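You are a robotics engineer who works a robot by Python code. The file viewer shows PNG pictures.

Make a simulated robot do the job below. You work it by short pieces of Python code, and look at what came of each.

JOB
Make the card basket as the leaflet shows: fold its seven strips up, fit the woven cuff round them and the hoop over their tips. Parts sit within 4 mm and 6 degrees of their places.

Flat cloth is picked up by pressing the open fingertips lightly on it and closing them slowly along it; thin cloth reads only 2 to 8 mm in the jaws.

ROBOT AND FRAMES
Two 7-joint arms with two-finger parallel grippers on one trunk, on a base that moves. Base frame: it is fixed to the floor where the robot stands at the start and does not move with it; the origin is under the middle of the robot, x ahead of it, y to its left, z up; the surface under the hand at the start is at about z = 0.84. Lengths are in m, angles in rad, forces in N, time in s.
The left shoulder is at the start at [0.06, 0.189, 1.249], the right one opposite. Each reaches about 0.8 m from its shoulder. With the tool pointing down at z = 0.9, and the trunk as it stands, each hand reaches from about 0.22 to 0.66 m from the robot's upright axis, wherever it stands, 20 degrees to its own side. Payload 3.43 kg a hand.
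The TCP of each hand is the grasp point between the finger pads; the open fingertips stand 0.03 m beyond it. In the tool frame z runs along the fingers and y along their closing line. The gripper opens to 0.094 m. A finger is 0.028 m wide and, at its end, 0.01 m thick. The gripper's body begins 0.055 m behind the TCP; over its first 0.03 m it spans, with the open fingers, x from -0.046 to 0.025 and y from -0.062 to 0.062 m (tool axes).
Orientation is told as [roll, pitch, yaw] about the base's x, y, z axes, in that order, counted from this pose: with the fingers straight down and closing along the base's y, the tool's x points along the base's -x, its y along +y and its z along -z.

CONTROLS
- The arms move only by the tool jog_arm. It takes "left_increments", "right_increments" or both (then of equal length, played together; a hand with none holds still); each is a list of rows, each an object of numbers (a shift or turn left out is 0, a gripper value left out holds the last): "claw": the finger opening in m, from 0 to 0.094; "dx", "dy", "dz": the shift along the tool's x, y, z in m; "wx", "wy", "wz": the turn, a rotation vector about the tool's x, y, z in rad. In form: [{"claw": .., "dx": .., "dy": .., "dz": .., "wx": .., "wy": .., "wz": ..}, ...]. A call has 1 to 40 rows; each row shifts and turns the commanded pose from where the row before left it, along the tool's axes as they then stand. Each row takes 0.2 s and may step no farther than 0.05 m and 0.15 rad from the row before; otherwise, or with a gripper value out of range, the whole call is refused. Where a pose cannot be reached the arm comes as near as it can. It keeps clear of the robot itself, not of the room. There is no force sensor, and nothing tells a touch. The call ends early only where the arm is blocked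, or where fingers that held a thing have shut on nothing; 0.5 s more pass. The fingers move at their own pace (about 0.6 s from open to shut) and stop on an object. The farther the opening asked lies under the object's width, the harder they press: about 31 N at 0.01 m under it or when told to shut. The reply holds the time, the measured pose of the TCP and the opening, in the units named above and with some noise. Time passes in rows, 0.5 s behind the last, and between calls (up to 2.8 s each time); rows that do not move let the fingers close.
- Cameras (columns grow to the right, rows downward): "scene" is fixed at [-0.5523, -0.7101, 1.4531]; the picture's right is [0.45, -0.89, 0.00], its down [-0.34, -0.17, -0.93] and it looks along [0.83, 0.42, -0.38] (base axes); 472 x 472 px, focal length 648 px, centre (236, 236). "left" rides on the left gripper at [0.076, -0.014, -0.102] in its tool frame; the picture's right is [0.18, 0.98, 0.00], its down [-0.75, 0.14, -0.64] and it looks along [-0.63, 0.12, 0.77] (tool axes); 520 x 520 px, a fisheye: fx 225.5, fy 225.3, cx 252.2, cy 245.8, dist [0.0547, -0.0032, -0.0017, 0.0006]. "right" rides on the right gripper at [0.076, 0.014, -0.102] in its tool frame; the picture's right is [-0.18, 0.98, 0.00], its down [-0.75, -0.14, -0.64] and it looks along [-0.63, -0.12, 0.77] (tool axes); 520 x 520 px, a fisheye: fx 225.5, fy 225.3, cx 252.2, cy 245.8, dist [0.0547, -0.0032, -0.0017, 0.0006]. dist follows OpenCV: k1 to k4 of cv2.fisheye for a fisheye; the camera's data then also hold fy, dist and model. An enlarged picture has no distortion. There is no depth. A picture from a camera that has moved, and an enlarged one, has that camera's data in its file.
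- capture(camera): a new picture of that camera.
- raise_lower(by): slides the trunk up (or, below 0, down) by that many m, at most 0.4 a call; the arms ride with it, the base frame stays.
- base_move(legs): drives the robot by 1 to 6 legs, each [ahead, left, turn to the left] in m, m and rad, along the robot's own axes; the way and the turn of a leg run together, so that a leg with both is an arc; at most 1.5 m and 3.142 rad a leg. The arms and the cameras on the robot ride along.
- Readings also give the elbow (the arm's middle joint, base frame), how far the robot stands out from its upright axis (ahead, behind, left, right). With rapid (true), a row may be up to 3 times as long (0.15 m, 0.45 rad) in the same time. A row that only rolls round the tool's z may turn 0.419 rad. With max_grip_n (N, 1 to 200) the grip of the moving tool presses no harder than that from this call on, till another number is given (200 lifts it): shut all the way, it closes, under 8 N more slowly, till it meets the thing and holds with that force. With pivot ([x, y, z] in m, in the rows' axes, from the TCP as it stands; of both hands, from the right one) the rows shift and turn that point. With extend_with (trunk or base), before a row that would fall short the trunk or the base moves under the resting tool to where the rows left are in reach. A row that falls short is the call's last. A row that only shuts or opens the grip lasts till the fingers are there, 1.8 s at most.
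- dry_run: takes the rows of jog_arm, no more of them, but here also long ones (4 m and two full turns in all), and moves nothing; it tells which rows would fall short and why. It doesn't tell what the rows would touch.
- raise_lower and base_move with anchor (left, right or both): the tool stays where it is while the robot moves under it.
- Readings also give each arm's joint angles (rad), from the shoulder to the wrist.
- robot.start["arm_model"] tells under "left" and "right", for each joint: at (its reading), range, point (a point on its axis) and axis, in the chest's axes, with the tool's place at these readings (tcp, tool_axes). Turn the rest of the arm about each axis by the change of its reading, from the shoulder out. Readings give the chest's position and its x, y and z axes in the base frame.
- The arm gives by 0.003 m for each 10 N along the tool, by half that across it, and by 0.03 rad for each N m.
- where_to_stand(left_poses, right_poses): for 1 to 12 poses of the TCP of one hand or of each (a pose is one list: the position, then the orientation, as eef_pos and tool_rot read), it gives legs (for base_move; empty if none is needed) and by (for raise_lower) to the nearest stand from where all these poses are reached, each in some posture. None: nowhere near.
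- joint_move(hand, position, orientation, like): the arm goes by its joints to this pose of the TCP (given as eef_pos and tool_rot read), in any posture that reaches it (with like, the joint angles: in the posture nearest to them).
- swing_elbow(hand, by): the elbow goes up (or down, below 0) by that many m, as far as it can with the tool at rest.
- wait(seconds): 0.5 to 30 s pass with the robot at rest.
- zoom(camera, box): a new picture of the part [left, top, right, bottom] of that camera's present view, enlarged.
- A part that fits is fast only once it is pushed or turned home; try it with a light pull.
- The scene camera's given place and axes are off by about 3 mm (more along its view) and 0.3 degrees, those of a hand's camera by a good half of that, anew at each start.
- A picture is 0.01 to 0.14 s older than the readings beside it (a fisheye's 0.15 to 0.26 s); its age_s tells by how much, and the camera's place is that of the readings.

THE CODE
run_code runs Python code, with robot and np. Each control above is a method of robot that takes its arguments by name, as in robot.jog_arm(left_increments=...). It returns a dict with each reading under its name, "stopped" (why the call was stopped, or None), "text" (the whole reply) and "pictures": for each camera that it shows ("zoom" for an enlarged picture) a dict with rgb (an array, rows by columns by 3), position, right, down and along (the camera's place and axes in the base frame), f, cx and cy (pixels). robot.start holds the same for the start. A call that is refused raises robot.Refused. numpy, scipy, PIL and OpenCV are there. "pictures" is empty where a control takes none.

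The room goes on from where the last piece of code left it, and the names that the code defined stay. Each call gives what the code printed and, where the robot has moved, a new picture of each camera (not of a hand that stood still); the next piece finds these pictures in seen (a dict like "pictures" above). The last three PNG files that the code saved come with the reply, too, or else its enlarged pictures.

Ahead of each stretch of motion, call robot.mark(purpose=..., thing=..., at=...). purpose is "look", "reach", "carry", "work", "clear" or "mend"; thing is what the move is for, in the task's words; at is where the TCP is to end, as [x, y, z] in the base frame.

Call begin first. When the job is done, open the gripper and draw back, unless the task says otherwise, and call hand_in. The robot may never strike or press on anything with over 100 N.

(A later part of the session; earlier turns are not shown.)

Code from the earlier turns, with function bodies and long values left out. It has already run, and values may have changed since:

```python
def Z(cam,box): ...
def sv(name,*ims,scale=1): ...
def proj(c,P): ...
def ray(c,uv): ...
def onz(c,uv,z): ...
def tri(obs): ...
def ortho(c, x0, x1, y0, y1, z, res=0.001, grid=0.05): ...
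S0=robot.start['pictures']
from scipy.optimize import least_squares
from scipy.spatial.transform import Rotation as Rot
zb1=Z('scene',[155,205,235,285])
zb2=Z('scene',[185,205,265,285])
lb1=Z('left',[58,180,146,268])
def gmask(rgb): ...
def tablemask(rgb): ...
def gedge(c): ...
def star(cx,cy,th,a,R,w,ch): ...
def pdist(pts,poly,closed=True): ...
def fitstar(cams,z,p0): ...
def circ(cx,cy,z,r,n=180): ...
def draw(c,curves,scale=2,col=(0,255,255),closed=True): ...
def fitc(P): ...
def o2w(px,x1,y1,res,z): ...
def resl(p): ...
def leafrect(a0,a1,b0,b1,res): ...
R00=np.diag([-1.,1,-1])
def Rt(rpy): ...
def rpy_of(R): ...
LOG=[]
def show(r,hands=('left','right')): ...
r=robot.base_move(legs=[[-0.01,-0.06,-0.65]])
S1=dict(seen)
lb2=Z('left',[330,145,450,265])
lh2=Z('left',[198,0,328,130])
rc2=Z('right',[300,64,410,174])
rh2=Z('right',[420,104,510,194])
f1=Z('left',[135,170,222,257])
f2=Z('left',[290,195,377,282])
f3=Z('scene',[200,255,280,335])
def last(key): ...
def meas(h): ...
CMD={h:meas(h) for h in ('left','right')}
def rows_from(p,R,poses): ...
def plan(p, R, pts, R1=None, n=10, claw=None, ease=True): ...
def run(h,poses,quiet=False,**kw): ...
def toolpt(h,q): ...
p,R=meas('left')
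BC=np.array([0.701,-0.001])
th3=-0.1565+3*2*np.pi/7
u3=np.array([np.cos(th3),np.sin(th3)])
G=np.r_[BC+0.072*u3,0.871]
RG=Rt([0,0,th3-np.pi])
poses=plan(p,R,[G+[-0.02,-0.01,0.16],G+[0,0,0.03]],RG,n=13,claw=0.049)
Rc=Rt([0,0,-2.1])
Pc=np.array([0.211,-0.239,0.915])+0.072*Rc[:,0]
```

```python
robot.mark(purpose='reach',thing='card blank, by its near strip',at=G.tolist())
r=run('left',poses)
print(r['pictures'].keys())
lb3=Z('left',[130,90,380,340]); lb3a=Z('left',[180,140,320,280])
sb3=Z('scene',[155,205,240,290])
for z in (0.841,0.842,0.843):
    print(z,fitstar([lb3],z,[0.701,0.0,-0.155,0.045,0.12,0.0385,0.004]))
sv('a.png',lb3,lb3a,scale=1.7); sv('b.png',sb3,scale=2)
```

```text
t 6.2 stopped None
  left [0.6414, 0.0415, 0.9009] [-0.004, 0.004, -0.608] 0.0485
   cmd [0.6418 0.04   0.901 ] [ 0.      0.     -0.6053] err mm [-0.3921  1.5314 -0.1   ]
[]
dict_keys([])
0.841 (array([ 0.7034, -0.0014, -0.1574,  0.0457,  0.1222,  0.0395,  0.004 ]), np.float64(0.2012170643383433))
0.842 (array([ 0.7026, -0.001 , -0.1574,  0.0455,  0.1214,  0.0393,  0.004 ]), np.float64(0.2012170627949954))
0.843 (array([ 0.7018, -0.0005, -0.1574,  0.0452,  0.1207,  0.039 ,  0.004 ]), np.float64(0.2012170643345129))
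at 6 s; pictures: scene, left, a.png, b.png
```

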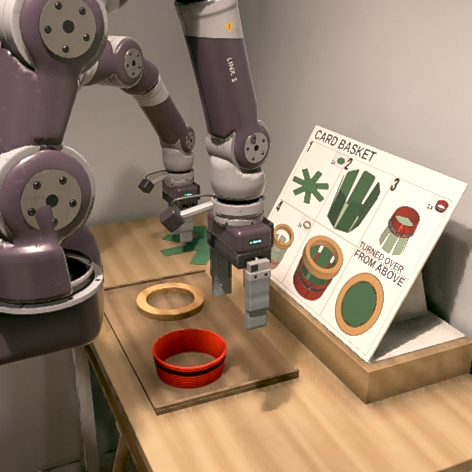

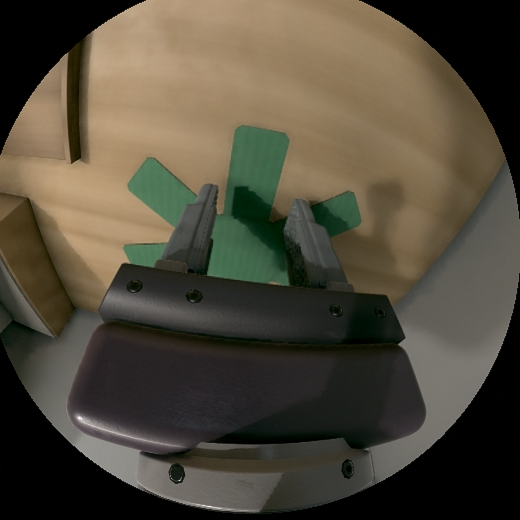

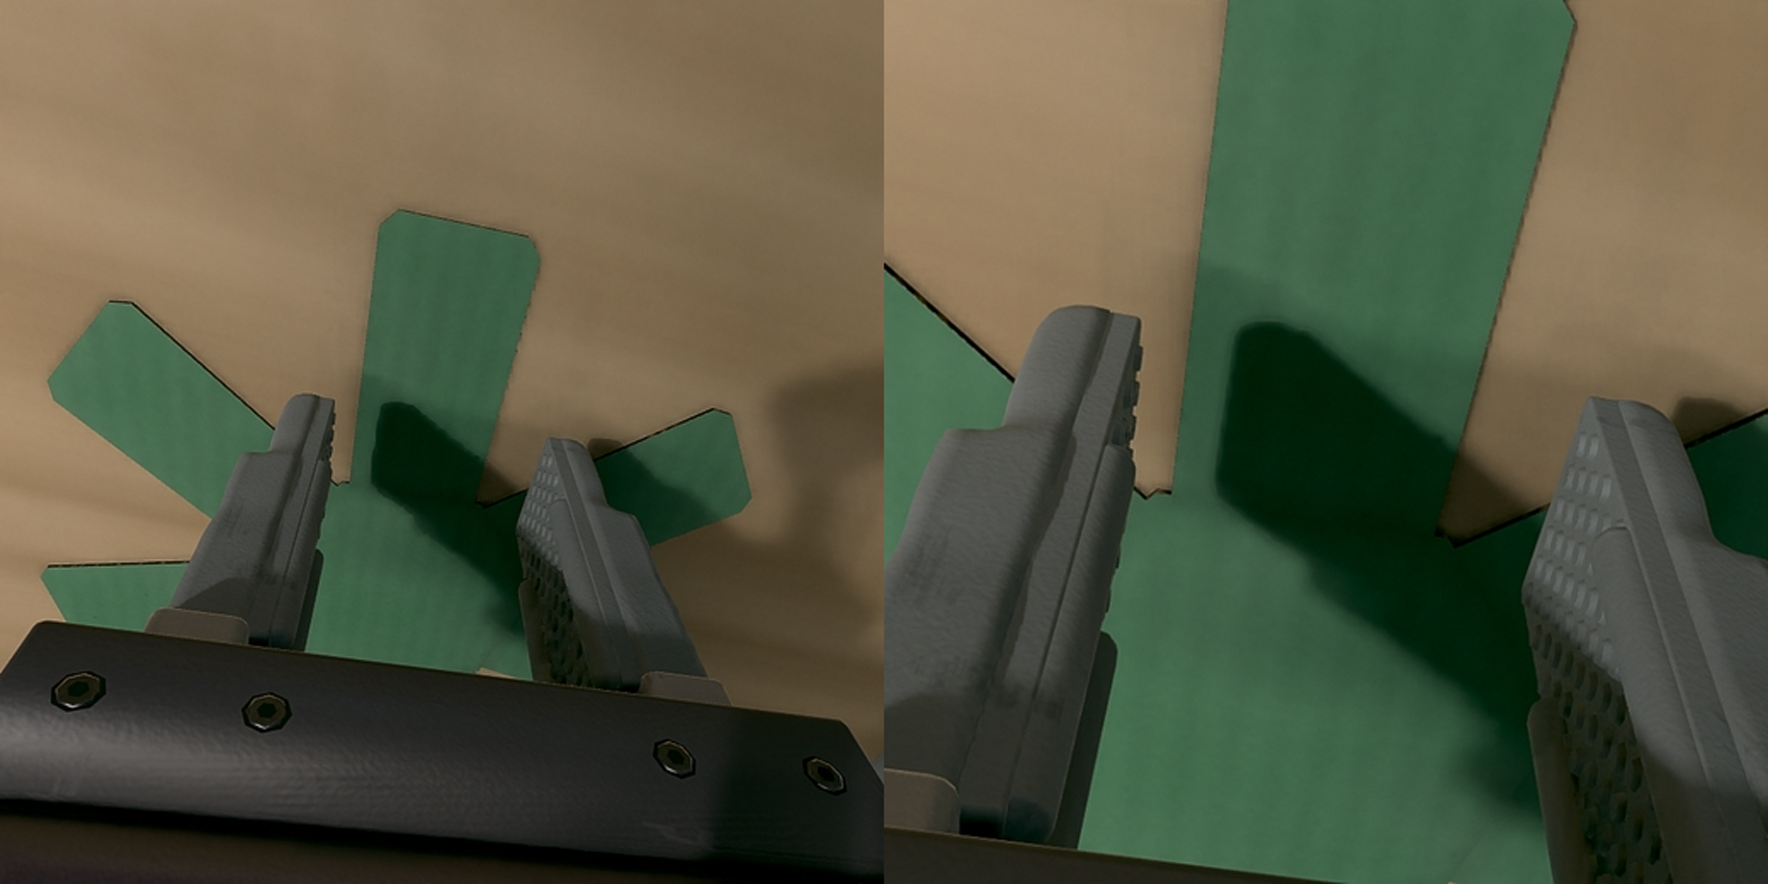

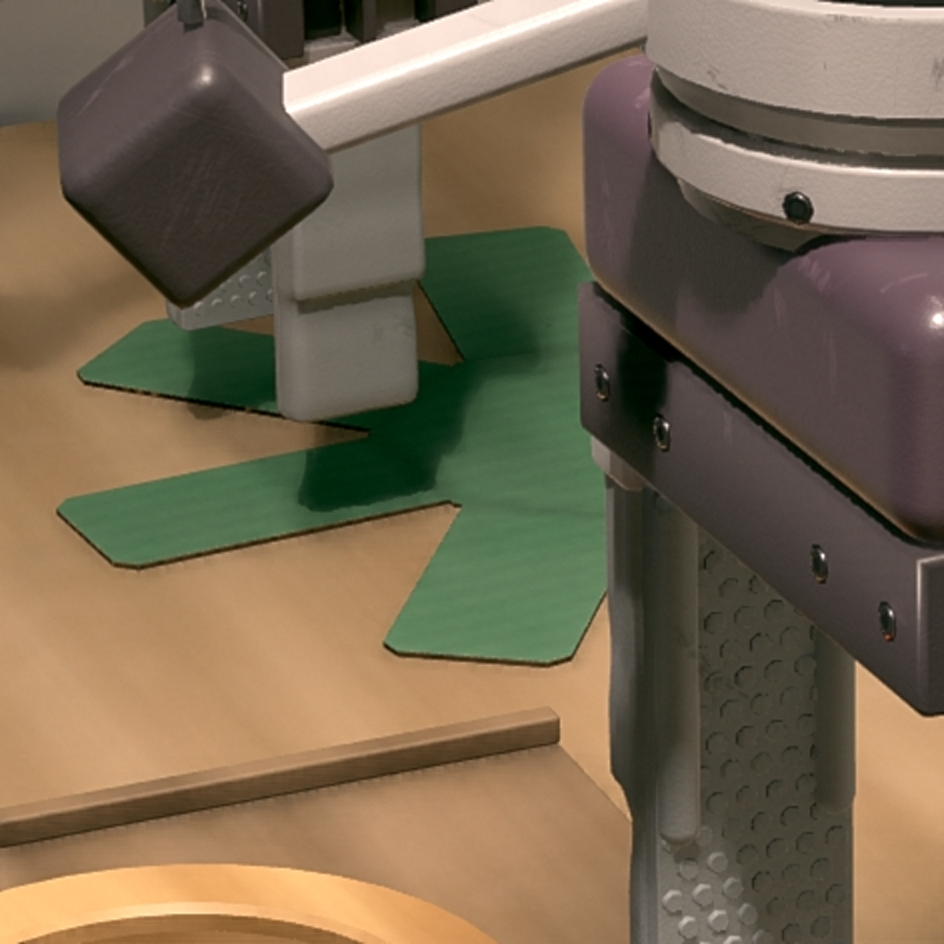

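```python
sf=Z('scene',[164,222,194,252])
sv('a.png',sf,scale=2)
def shifted(c,d): c=dict(c); c['position']=c['position']+np.asarray(d); return c
def fitcam(cams,par,z):
    S=star(*par); S=np.c_[S,np.full(len(S),z)]; E=[gedge(c)[::2] for c in cams]
    r=least_squares(lambda d:np.concatenate([pdist(e,proj(shifted(c,d),S)) for c,e in zip(cams,E)]),np.zeros(3),loss='soft_l1',x_scale=0.001)
    return r.x,np.median(r.fun)
PAR=[0.701,-0.0005,-0.1565,0.045,0.12,0.0388,0.004]
dl,e=fitcam([lb3,lb3a],PAR,0.8435); ds,e2=fitcam([zb1,zb2],PAR,0.8435); print(dl,e,ds,e2,lb3['position'])
print(tri([(shifted(lb3a,dl),((1590-884)/1.7,397/1.7)),(shifted(sb3,ds),(184/2,330/2))]))
CAMT={'left':np.array([0.076,-0.014,-0.102]),'right':np.array([0.076,0.014,-0.102])}
def camR(c): return np.c_[c['right'],c['down'],c['along']]
Rs=[Rt(robot.start['left_tool_rot']).T@camR(S0['left']),Rt(LOG[0]['left_tool_rot']).T@camR(S1['left']),meas('left')[1].T@camR(lb3)]
Rr=[Rt(robot.start['right_tool_rot']).T@camR(S0['right']),Rt(LOG[0]['right_tool_rot']).T@camR(S1['right'])]
M=np.diag([1,-1,1.]); N=np.diag([-1,1,1.])
CAMR={'left':Rot.from_matrix(Rs+[M@x@N for x in Rr]).mean().as_matrix()}; CAMR['right']=M@CAMR['left']@N
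print([ (Rot.from_matrix(x@CAMR['left'].T).as_rotvec()) for x in Rs+[M@x@N for x in Rr]])
def tcp_of(c,h):
    R=camR(c)@CAMR[h].T; return c['position']-R@CAMT[h],R
def intool(c,h):
    c=dict(c); c['position']=CAMT[h].copy(); c['right'],c['down'],c['along']=CAMR[h].T; return c
p,R=tcp_of(lb3,'left'); print(p,rpy_of(R))
for c,uv in [(f1,(366/1.2,114/1.2)),(f2,((860-624)/1.2,100/1.2)),(f2,((769-624)/1.2,300/1.2)),(lb3a,((1140-884)/1.7,317/1.7)),(lb3a,((1590-884)/1.7,397/1.7)),(lb3a,((1521-884)/1.7,597/1.7))]:
    print(onz(intool(c,'left'),np.array(uv),0.03))
print(LOG[-1]['text'])
```

```text
[ 0.     -0.0005 -0.0005] 0.27357088895602444 [-0.0026 -0.0001 -0.0031] 0.42208804412690715 [0.572  0.0735 1.0052]
(array([0.646 , 0.0697, 0.8734]), [np.float64(0.00012793452080335206), np.float64(0.00012793452080347444)])
[array([ 0.0004,  0.0003, -0.0007]), array([ 0.0026,  0.0025, -0.0006]), array([-0.0009, -0.001 ,  0.0015]), array([-0.0018,  0.    , -0.0007]), array([-0.0003, -0.0019,  0.0006])]
[0.6419 0.0414 0.9029] [-0.0031  0.003  -0.6095]
[ 0.0129 -0.0469  0.03  ]
[0.0126 0.0489 0.03  ]
[-0.0146  0.0489  0.03  ]
[ 0.0129 -0.0243  0.03  ]
[0.0127 0.0264 0.03  ]
[-0.0158  0.0263  0.03  ]
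clock: 6.2
left_eef_pos: [0.6414, 0.0415, 0.9009]
left_tool_rot: [-0.004, 0.004, -0.608]
left_gripper_width: 0.0485
left_joint angles: [0.604, 1.199, 0.23, 1.026, 0.002, 0.689, -0.574]
left_elbow: [0.4418, 0.0502, 1.2952]
right_eef_pos: [0.1517, -0.3546, 1.0466]
right_tool_rot: [-0.002, 0.003, -0.643]
right_gripper_width: 0.0939
right_joint angles: [-0.209, 0.223, 0.463, 2.185, 0.0, 0.271, 0.209]
right_elbow: [0.0556, -0.3106, 1.5064]
left joints allow a turn about the tool's z of: [2.443, -3.491]
trunk travel left (down, up): [-0.821, 0.169]
robot x, y, heading: [-0.0278, -0.0534, -0.642]
stands out: [0.535, 0.247, 0.531, 0.265]
chest position: [-0.0254, -0.054, 1.2479]
chest axes: [[0.8011, -0.5985, -0.0016], [0.5985, 0.8011, -0.001], [0.0019, -0.0001, 1.0]]
at 6 s; pictures: a.png
```

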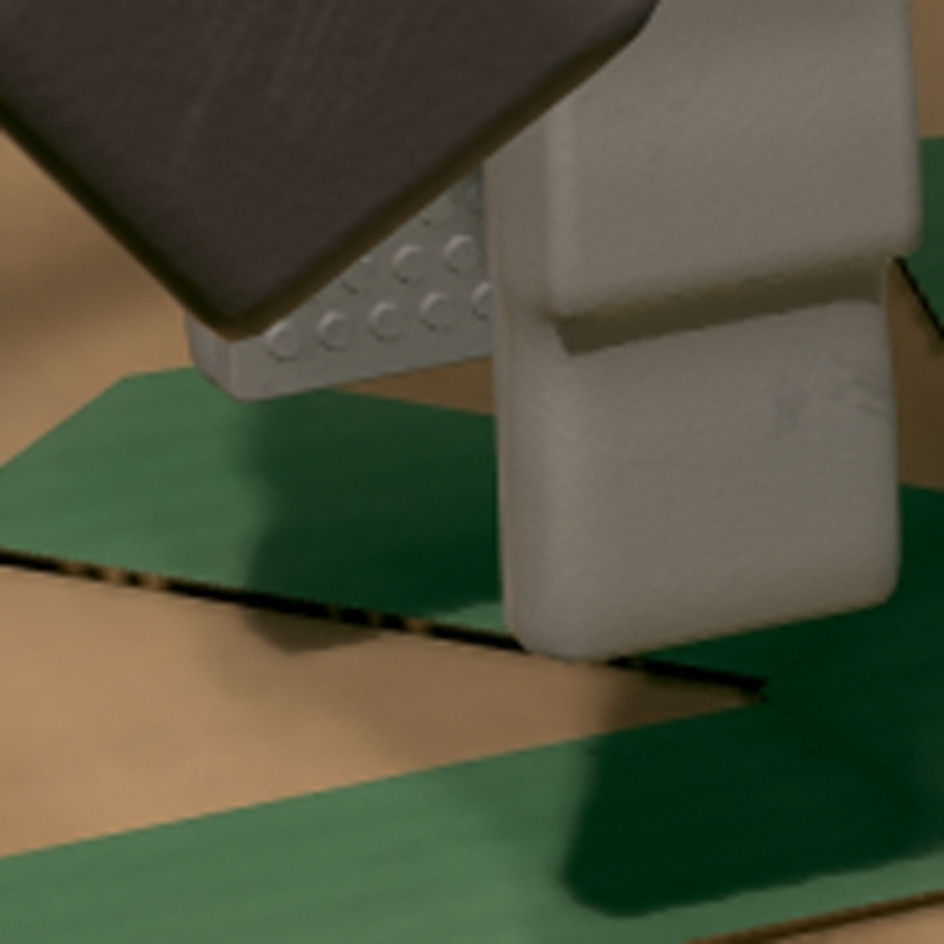

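```python
p,R=CMD['left']
G=p+R[:,1]*(-0.001)+[0,0,-0.0315]
r=run('left',plan(p,R,[G],n=6))
def lookblank():
    a=Z('left',[130,70,380,320]); b=Z('left',[180,140,320,280]); s=Z('scene',[162,226,198,262])
    d,e=fitcam([a,b],PAR,0.8435); print('cam rel blank',a['position']+d,'shift',d,e,'tip over table mm',(a['position'][2]+d[2]-1.0047)*1000+31.1)
    p,R=tcp_of(a,'left'); print(p,rpy_of(R))
    sv('a.png',b,s,scale=1.8); return a,b,s
a4,b4,s4=lookblank()
```

```text
t 7.7 stopped None
  left [0.6389, 0.0384, 0.87] [-0.004, 0.003, -0.608] 0.0485
   cmd [0.6412 0.0391 0.8695] [ 0.      0.     -0.6053] err mm [-2.3231 -0.7462  0.5   ]
[]
cam rel blank [0.5693 0.0709 0.976 ] shift [0.001  0.0002 0.0034] 0.245397468206188 tip over table mm 2.35656365012947
[0.6383 0.0387 0.8704] [-0.0025  0.0027 -0.6083]
at 8 s; pictures: scene, left, a.png
```

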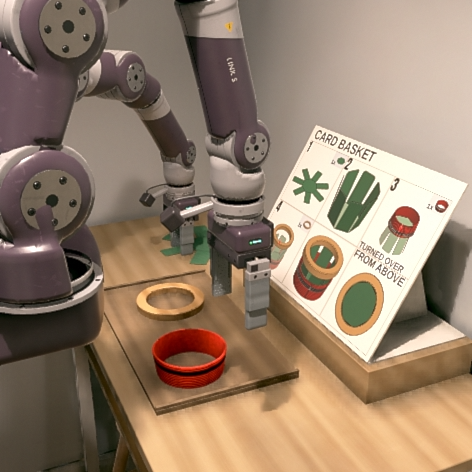

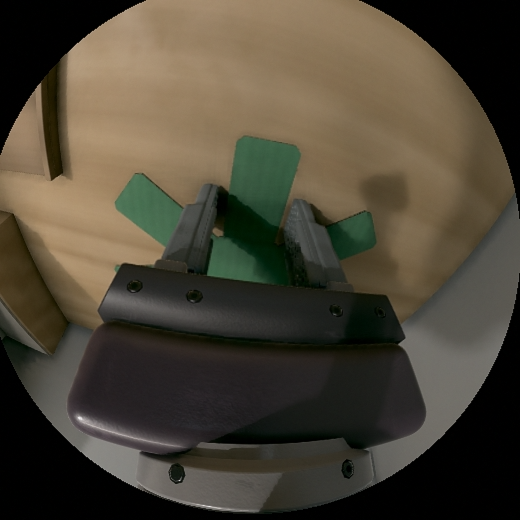

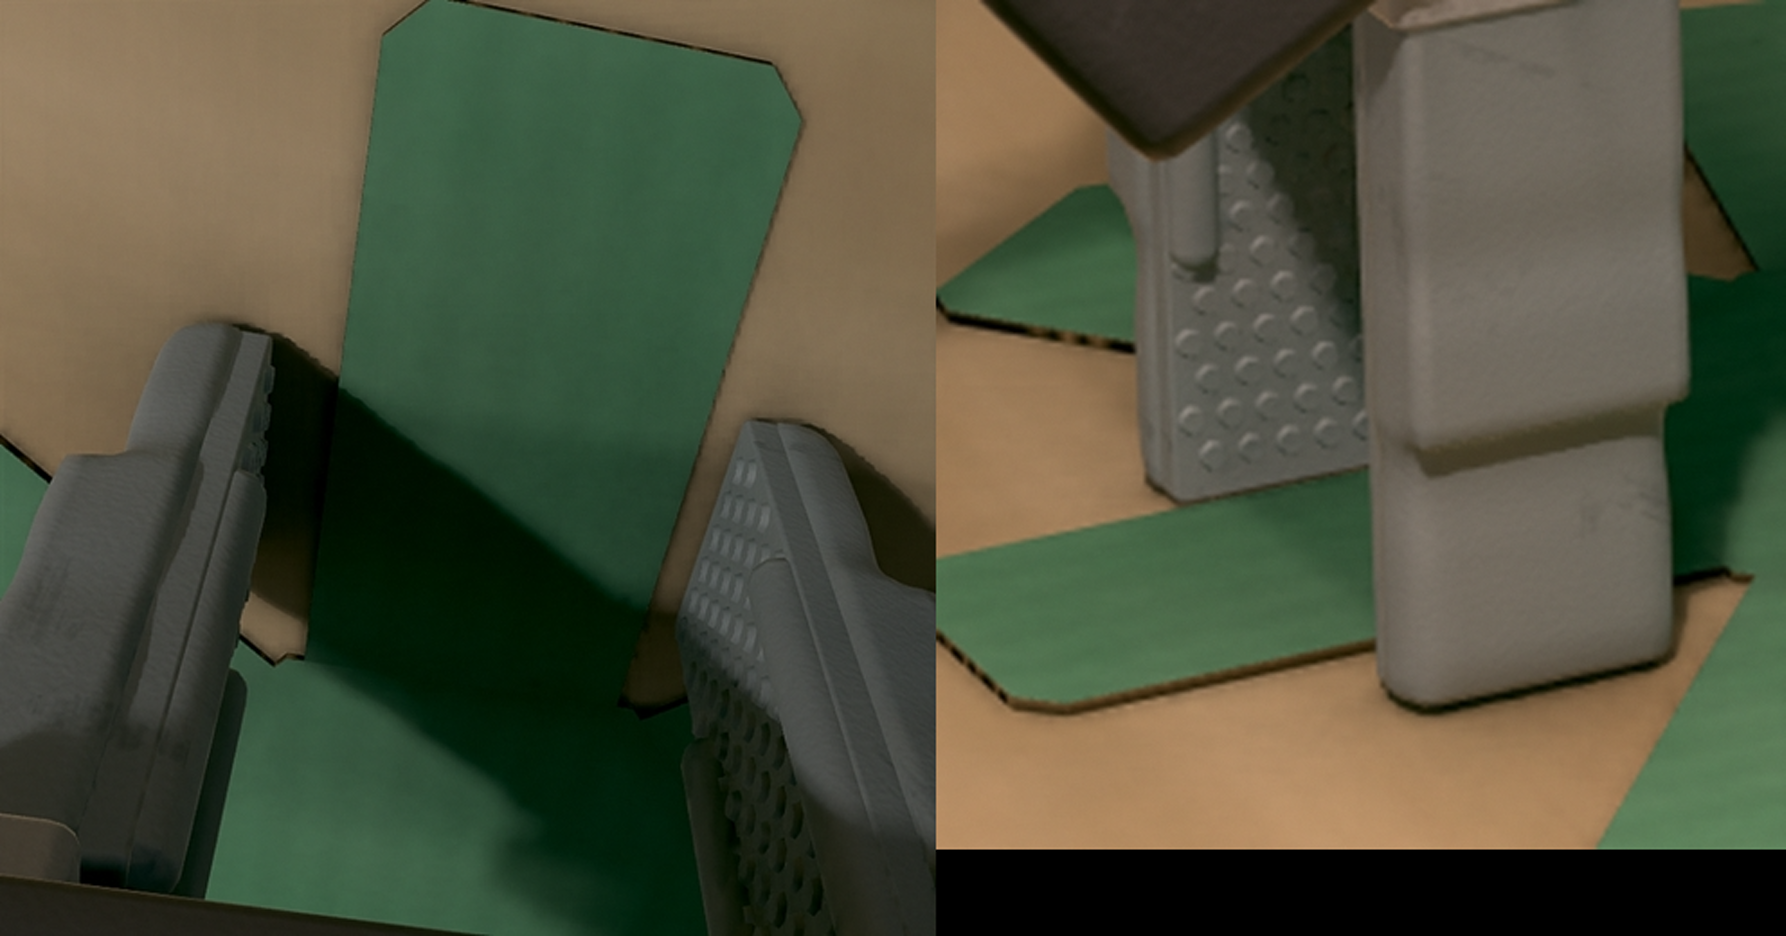

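```python
d4,_=fitcam([a4,b4],PAR,0.8435)
print(tri([(shifted(b4,d4),(750/1.8,420/1.8)),(shifted(s4,ds),((1183-936)/1.8,503/1.8))]))
print(tri([(shifted(lb3a,dl),((1590-884)/1.7,397/1.7)),(shifted(sf,ds),(243/2,403/2))]))
def moved(c,x):
    c=dict(c); Q=Rot.from_rotvec(x[3:]).as_matrix(); c['position']=c['position']+x[:3]
    for k in ('right','down','along'): c[k]=Q@c[k]
    return c
def fitcam6(cams,par,z):
    S=star(*par); S=np.c_[S,np.full(len(S),z)]; E=[gedge(c) for c in cams]
    r=least_squares(lambda d:np.concatenate([pdist(e,proj(moved(c,d),S)) for c,e in zip(cams,E)]),np.zeros(6),loss='cauchy',x_scale=0.001)
    return r.x,np.median(r.fun)
for cs_ in ([lb1],[lb2],[lb3,lb3a],[a4,b4]):
    x,e=fitcam6(cs_,PAR,0.8435); p,R=tcp_of(moved(cs_[0],x),'left'); print(x,e,p,rpy_of(R))
t1=Z('left',[198,172,238,212]); t2=Z('left',[280,186,320,226]); t3=Z('scene',[169,240,195,266])
def br(c,g=1.6): return np.clip(c['rgb']*float(g),0,255).astype(np.uint8)
sv('a.png',br(t1),br(t2),scale=1.6); sv('b.png',t3,scale=2)
S=star(*PAR); S=np.c_[S,np.full(len(S),0.8435)]
sv('c.png',draw(shifted(a4,d4),[S]))
```

```text
(array([0.6451, 0.068 , 0.8416]), [np.float64(7.163894757949563e-05), np.float64(7.163894757956407e-05)])
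(array([0.6463, 0.0696, 0.873 ]), [np.float64(0.0002508815886981736), np.float64(0.0002508815886980957)])
[ 0.0003 -0.0002  0.0027  0.0018  0.0023  0.0006] 0.19448330297000874 [0.4858 0.2311 1.0475] [0.0013 0.0036 0.0004]
[-0.0005  0.0004  0.002   0.0005  0.0006 -0.0003] 0.1842663117044177 [ 0.4995 -0.1595  1.0468] [-0.0015  0.0044 -0.6416]
[ 0.0002 -0.0003 -0.0007 -0.0016  0.0009  0.0007] 0.2573067266835059 [0.642  0.041  0.9022] [-0.005   0.0029 -0.6088]
[ 0.0019  0.0007  0.0034 -0.0027  0.0059 -0.0018] 0.2255721799212638 [0.6395 0.039  0.8734] [-0.008   0.006  -0.6101]
at 8 s; pictures: a.png, b.png, c.png
```

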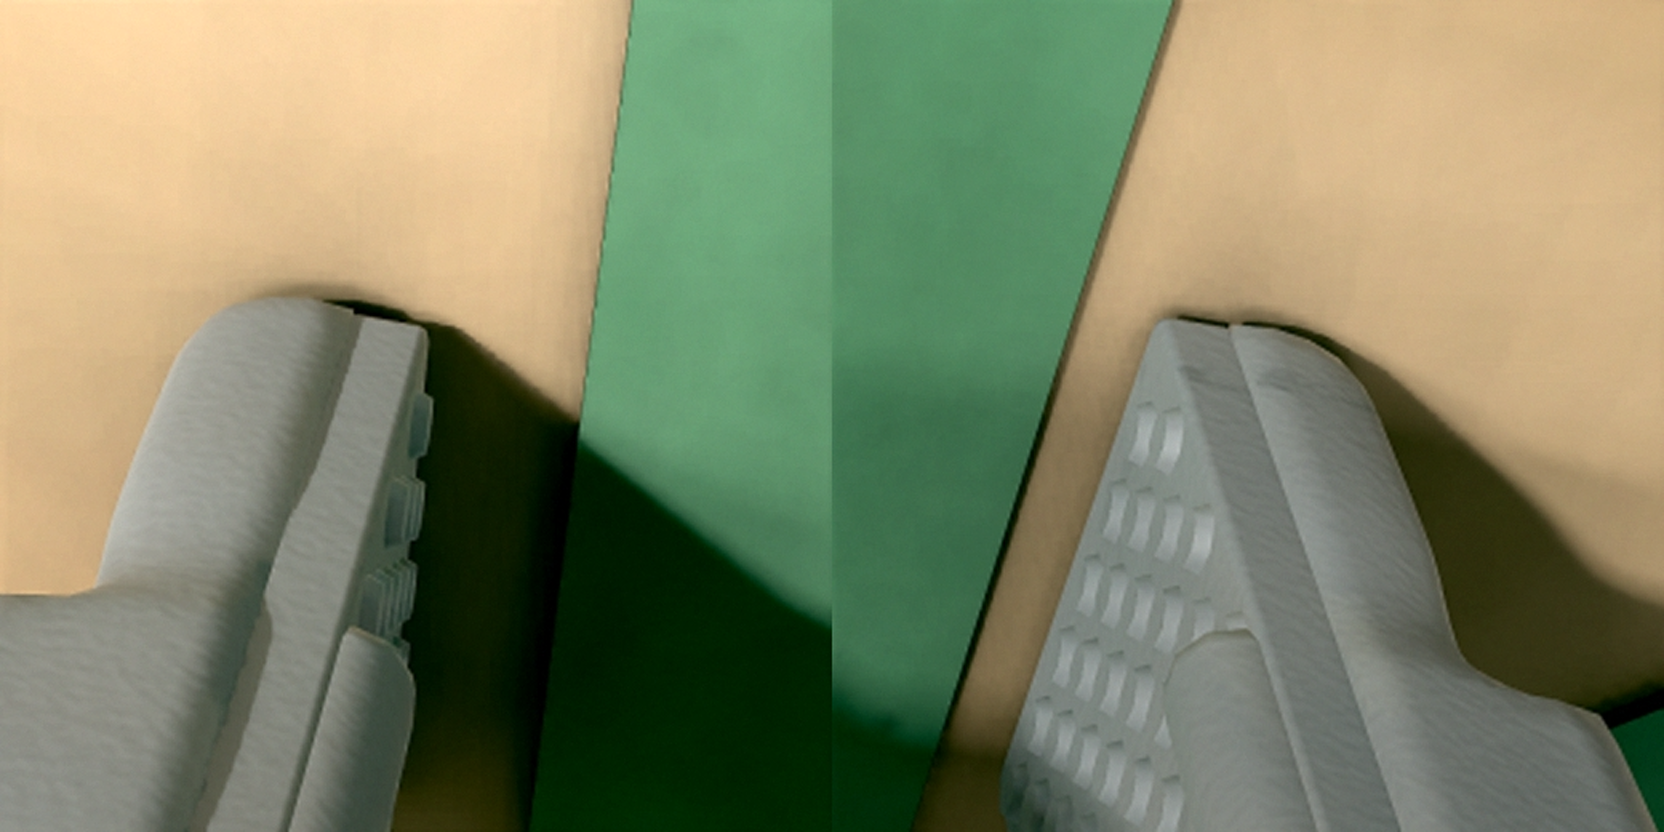

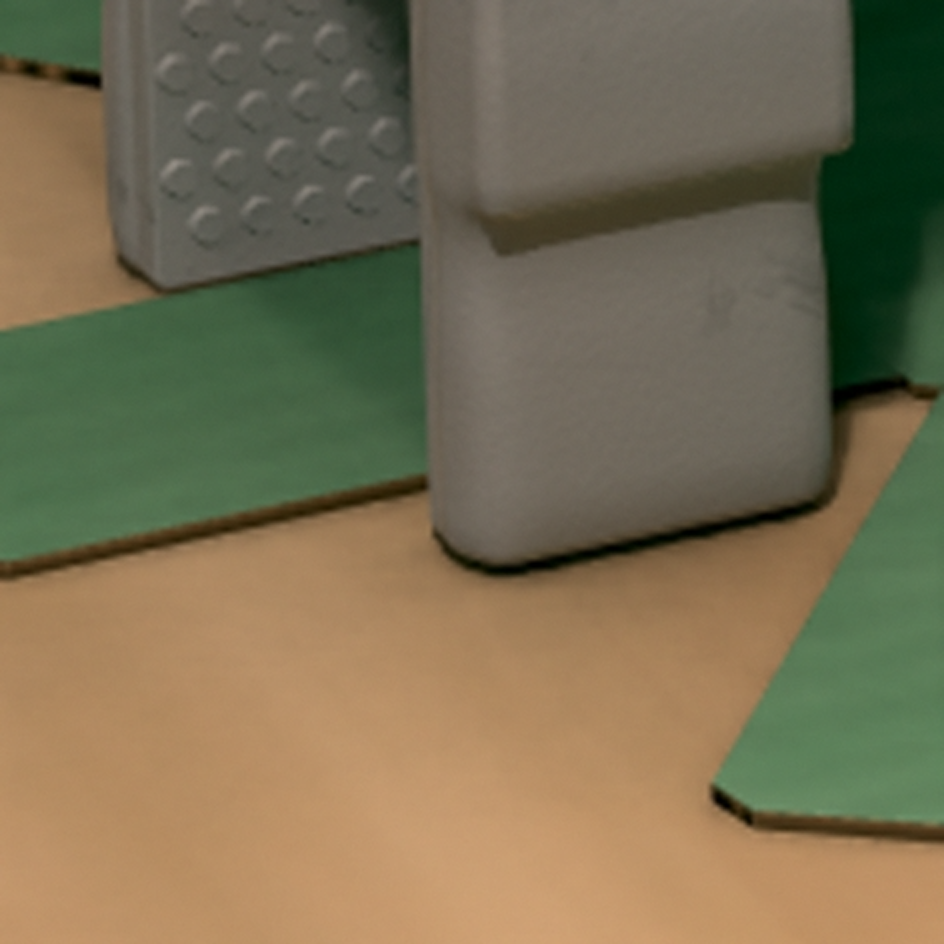

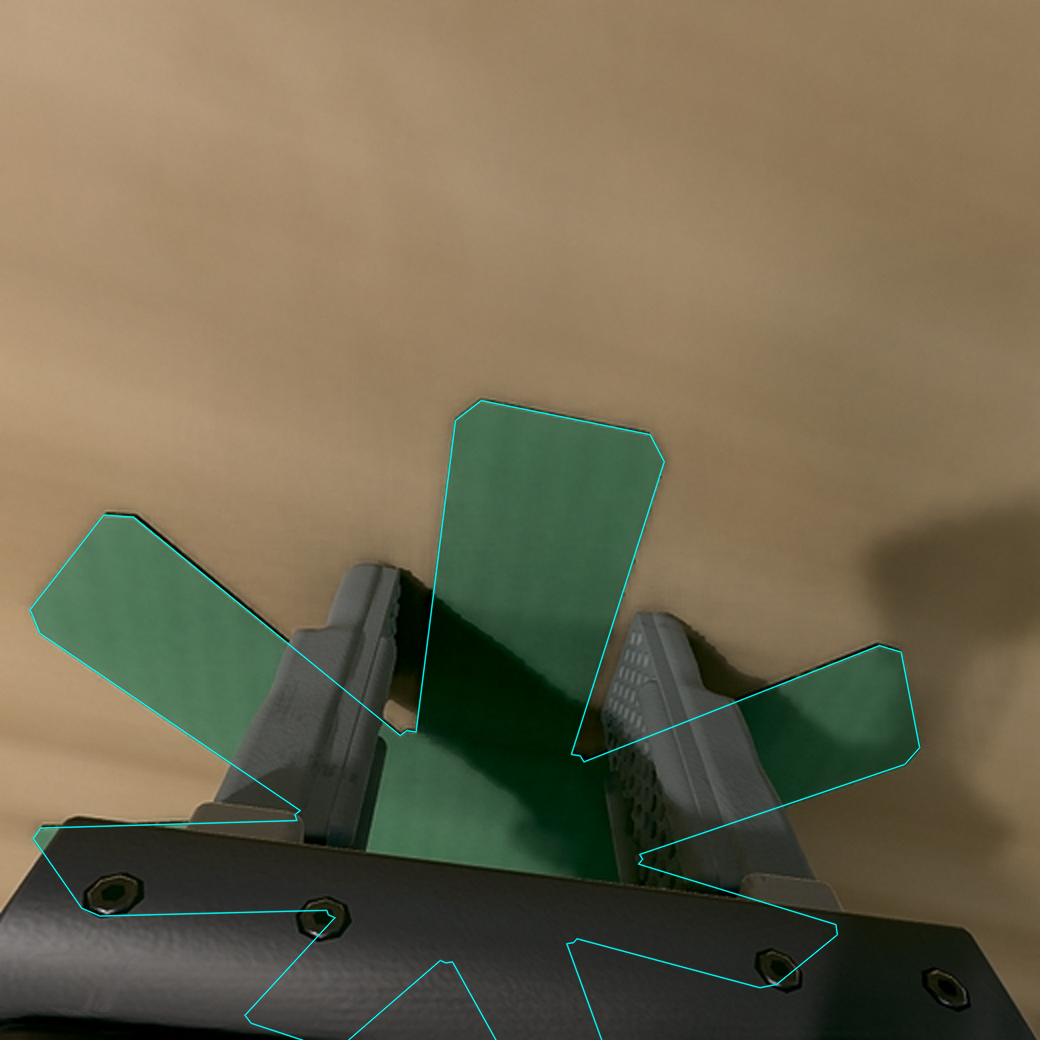

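```python
for i in range(2):
    r=robot.wait(seconds=0.5); show(r,('left',))
a5,b5,s5=lookblank()
x,e=fitcam6([a5,b5],PAR,0.8435); p,R=tcp_of(moved(a5,x),'left'); print(x,e,p,rpy_of(R))
t1=Z('left',[198,172,238,212]); t2=Z('left',[280,186,320,226]); t3=Z('scene',[169,240,195,266])
sv('a.png',br(t1,1.2),br(t2,1.2),scale=1.6); sv('b.png',t3,scale=2)
print('shadow at 31mm',onz(intool(lb3a,'left'),np.array([(1305-884)/1.7,332/1.7]),0.061))
print('now',onz(intool(t1,'left'),np.array([[428,326],[458,329]])/1.6,0.03))
```

```text
t 8.2 stopped None
  left [0.6389, 0.0384, 0.87] [-0.003, 0.003, -0.608] 0.0485
t 8.7 stopped None
  left [0.6389, 0.0384, 0.87] [-0.003, 0.003, -0.608] 0.0485
cam rel blank [0.5691 0.0705 0.9745] shift [ 0.0009 -0.0002  0.002 ] 0.21241689078990508 tip over table mm 0.9035405113502044
[0.6383 0.0387 0.8703] [-0.0017  0.0021 -0.6087]
[ 0.002   0.0005  0.0019 -0.0044  0.007  -0.0021] 0.22673179820503125 [0.6395 0.0387 0.8719] [-0.0093  0.0054 -0.6108]
shadow at 31mm [ 0.0001 -0.0047  0.061 ]
now [[ 0.013  -0.0242  0.03  ]
 [ 0.0131 -0.0228  0.03  ]]
at 9 s; pictures: scene, a.png, b.png
```

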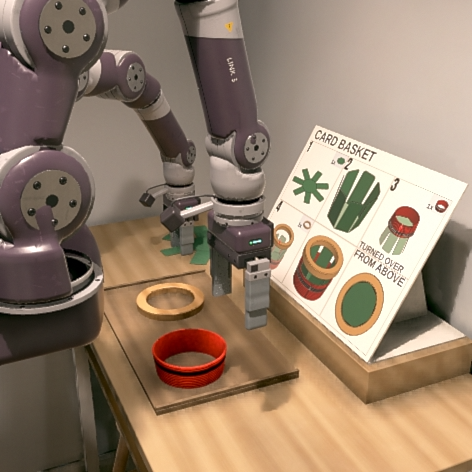

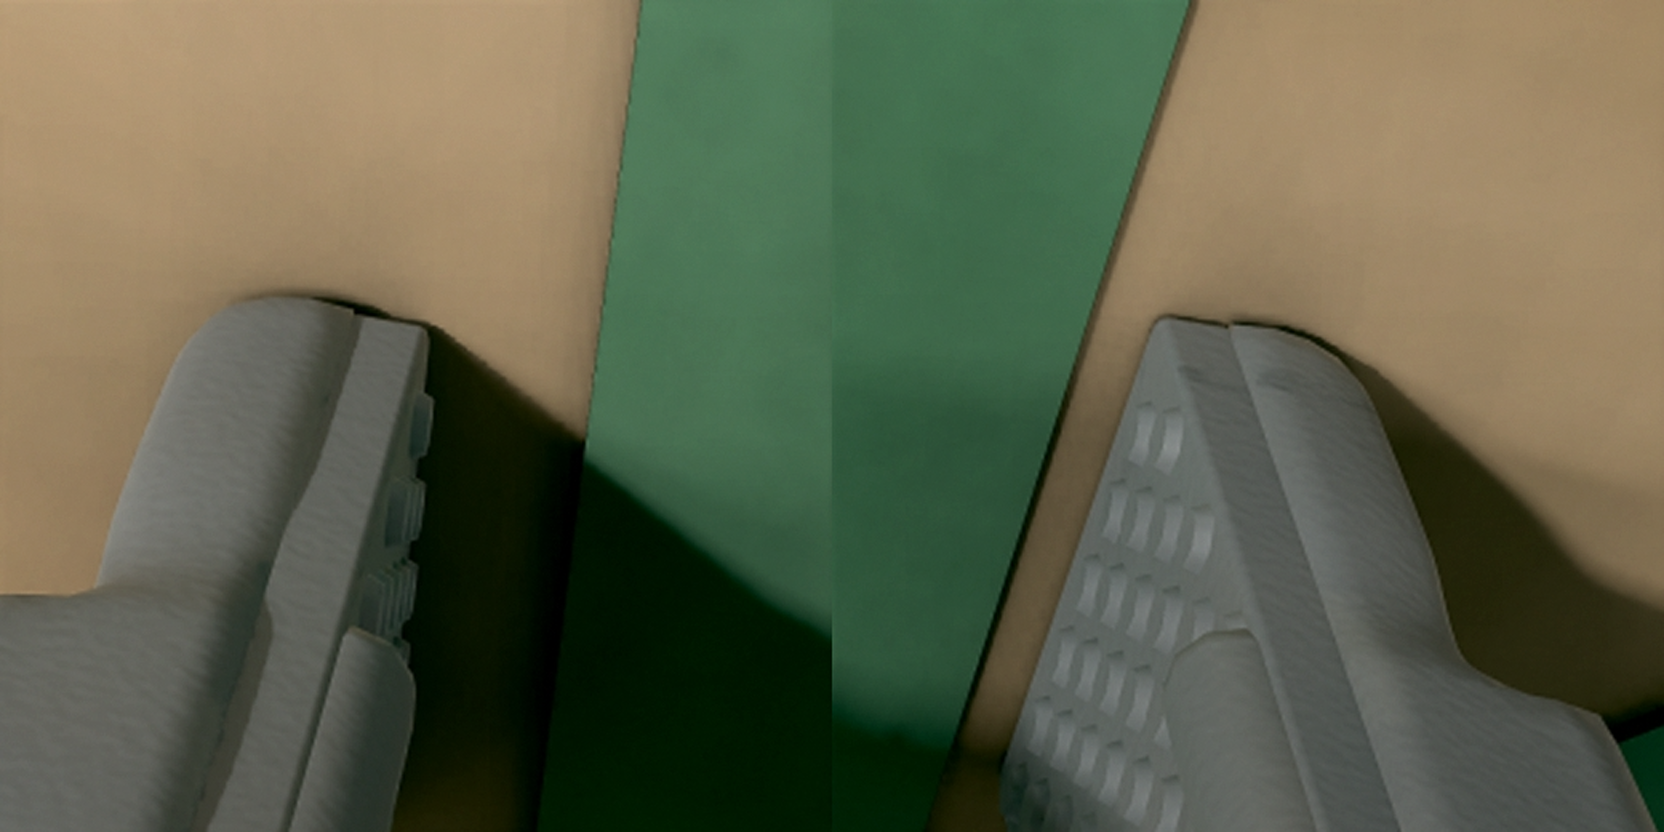

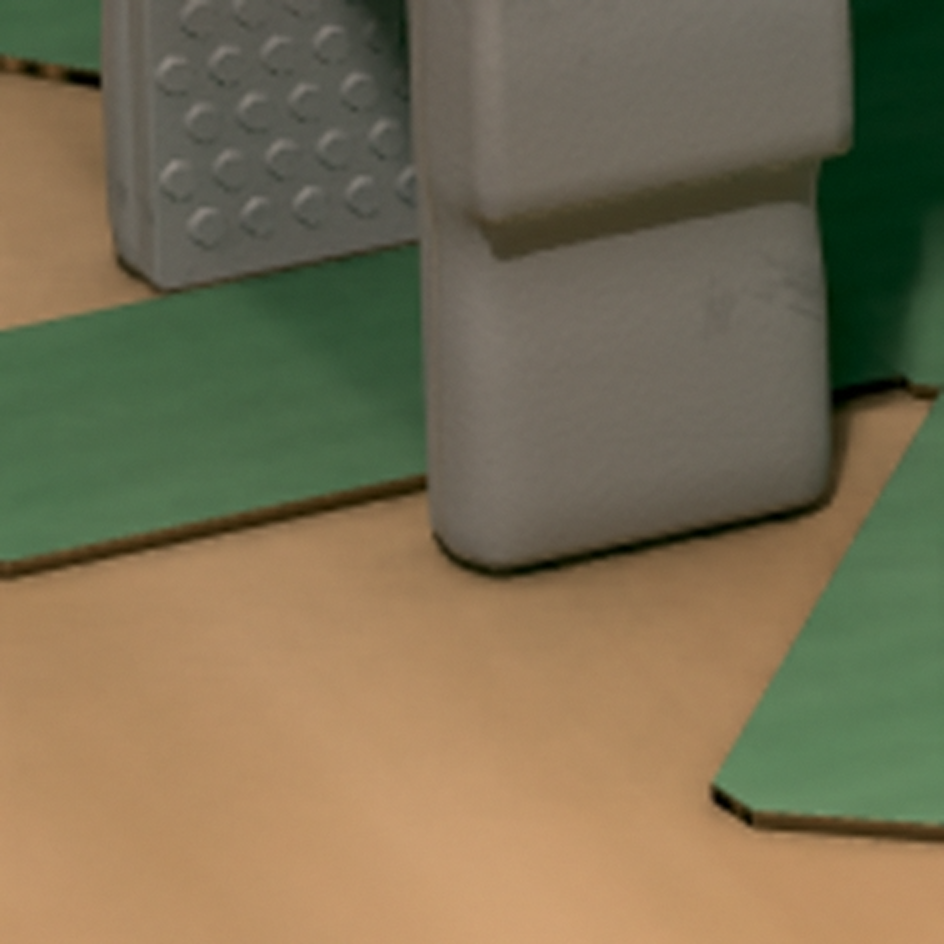

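```python
p,R=CMD['left']
R1=R@Rot.from_rotvec([-0.004,0,0]).as_matrix(); p1=p+[0,0,-0.0004]+R[:,1]*0.0005
r=run('left',[(p1,R1,None),(p1,R1,0.028),(p1,R1,0.028)],max_grip_n=6)
b=Z('left',[180,140,320,280]); s=Z('scene',[162,226,198,262])
sv('a.png',b,s,scale=1.8)
```

```text
t 9.9 stopped None
  left [0.6392, 0.0414, 0.8699] [0.0, 0.0, -0.608] 0.0384
   cmd [0.6415 0.0396 0.8691] [ 0.004   0.     -0.6053] err mm [-2.3076  1.8426  0.8   ]
[]
at 10 s; pictures: scene, left, a.png
```

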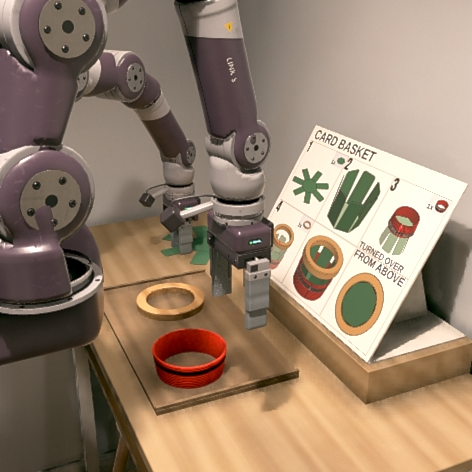

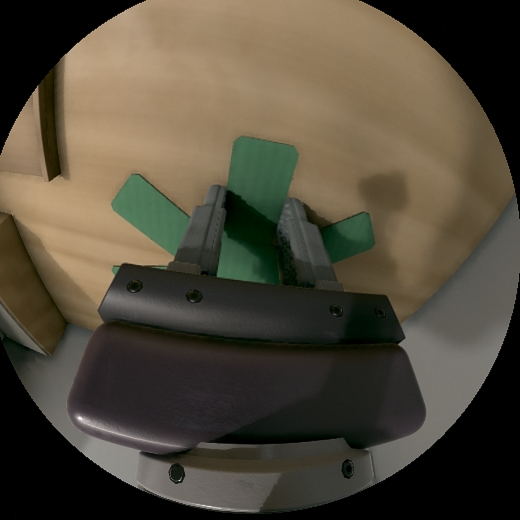

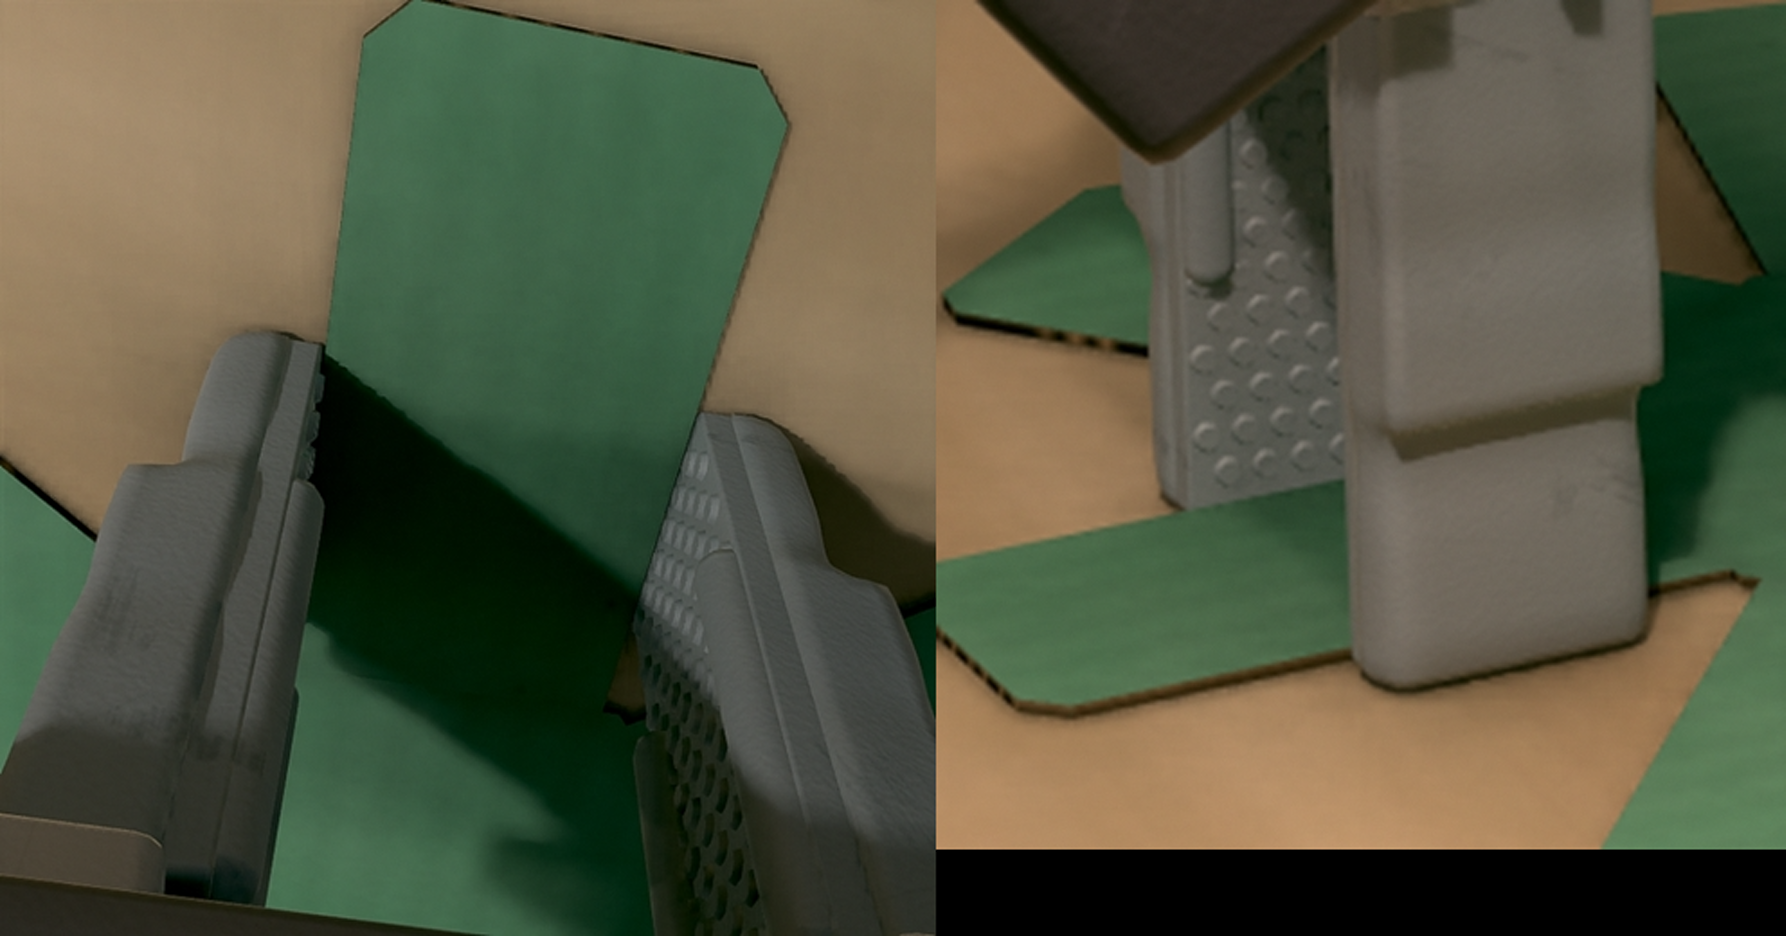

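```python
robot.mark(purpose='carry',thing='card blank onto the woven cuff',at=Pc.tolist())
p,R=CMD['left']
r=run('left',plan(p,R,[p+[0,0,0.022]],n=5))
b=Z('left',[100,60,400,360]); s=Z('scene',[155,205,235,285])
sv('a.png',b,s,scale=1.8)
```

```text
t 11.2 stopped None
  left [0.6406, 0.0395, 0.8913] [-0.002, 0.003, -0.609] 0.0385
   cmd [0.6415 0.0396 0.8911] [ 0.004   0.     -0.6053] err mm [-0.9076 -0.0574  0.2   ]
[]
at 11 s; pictures: scene, left, a.png
```

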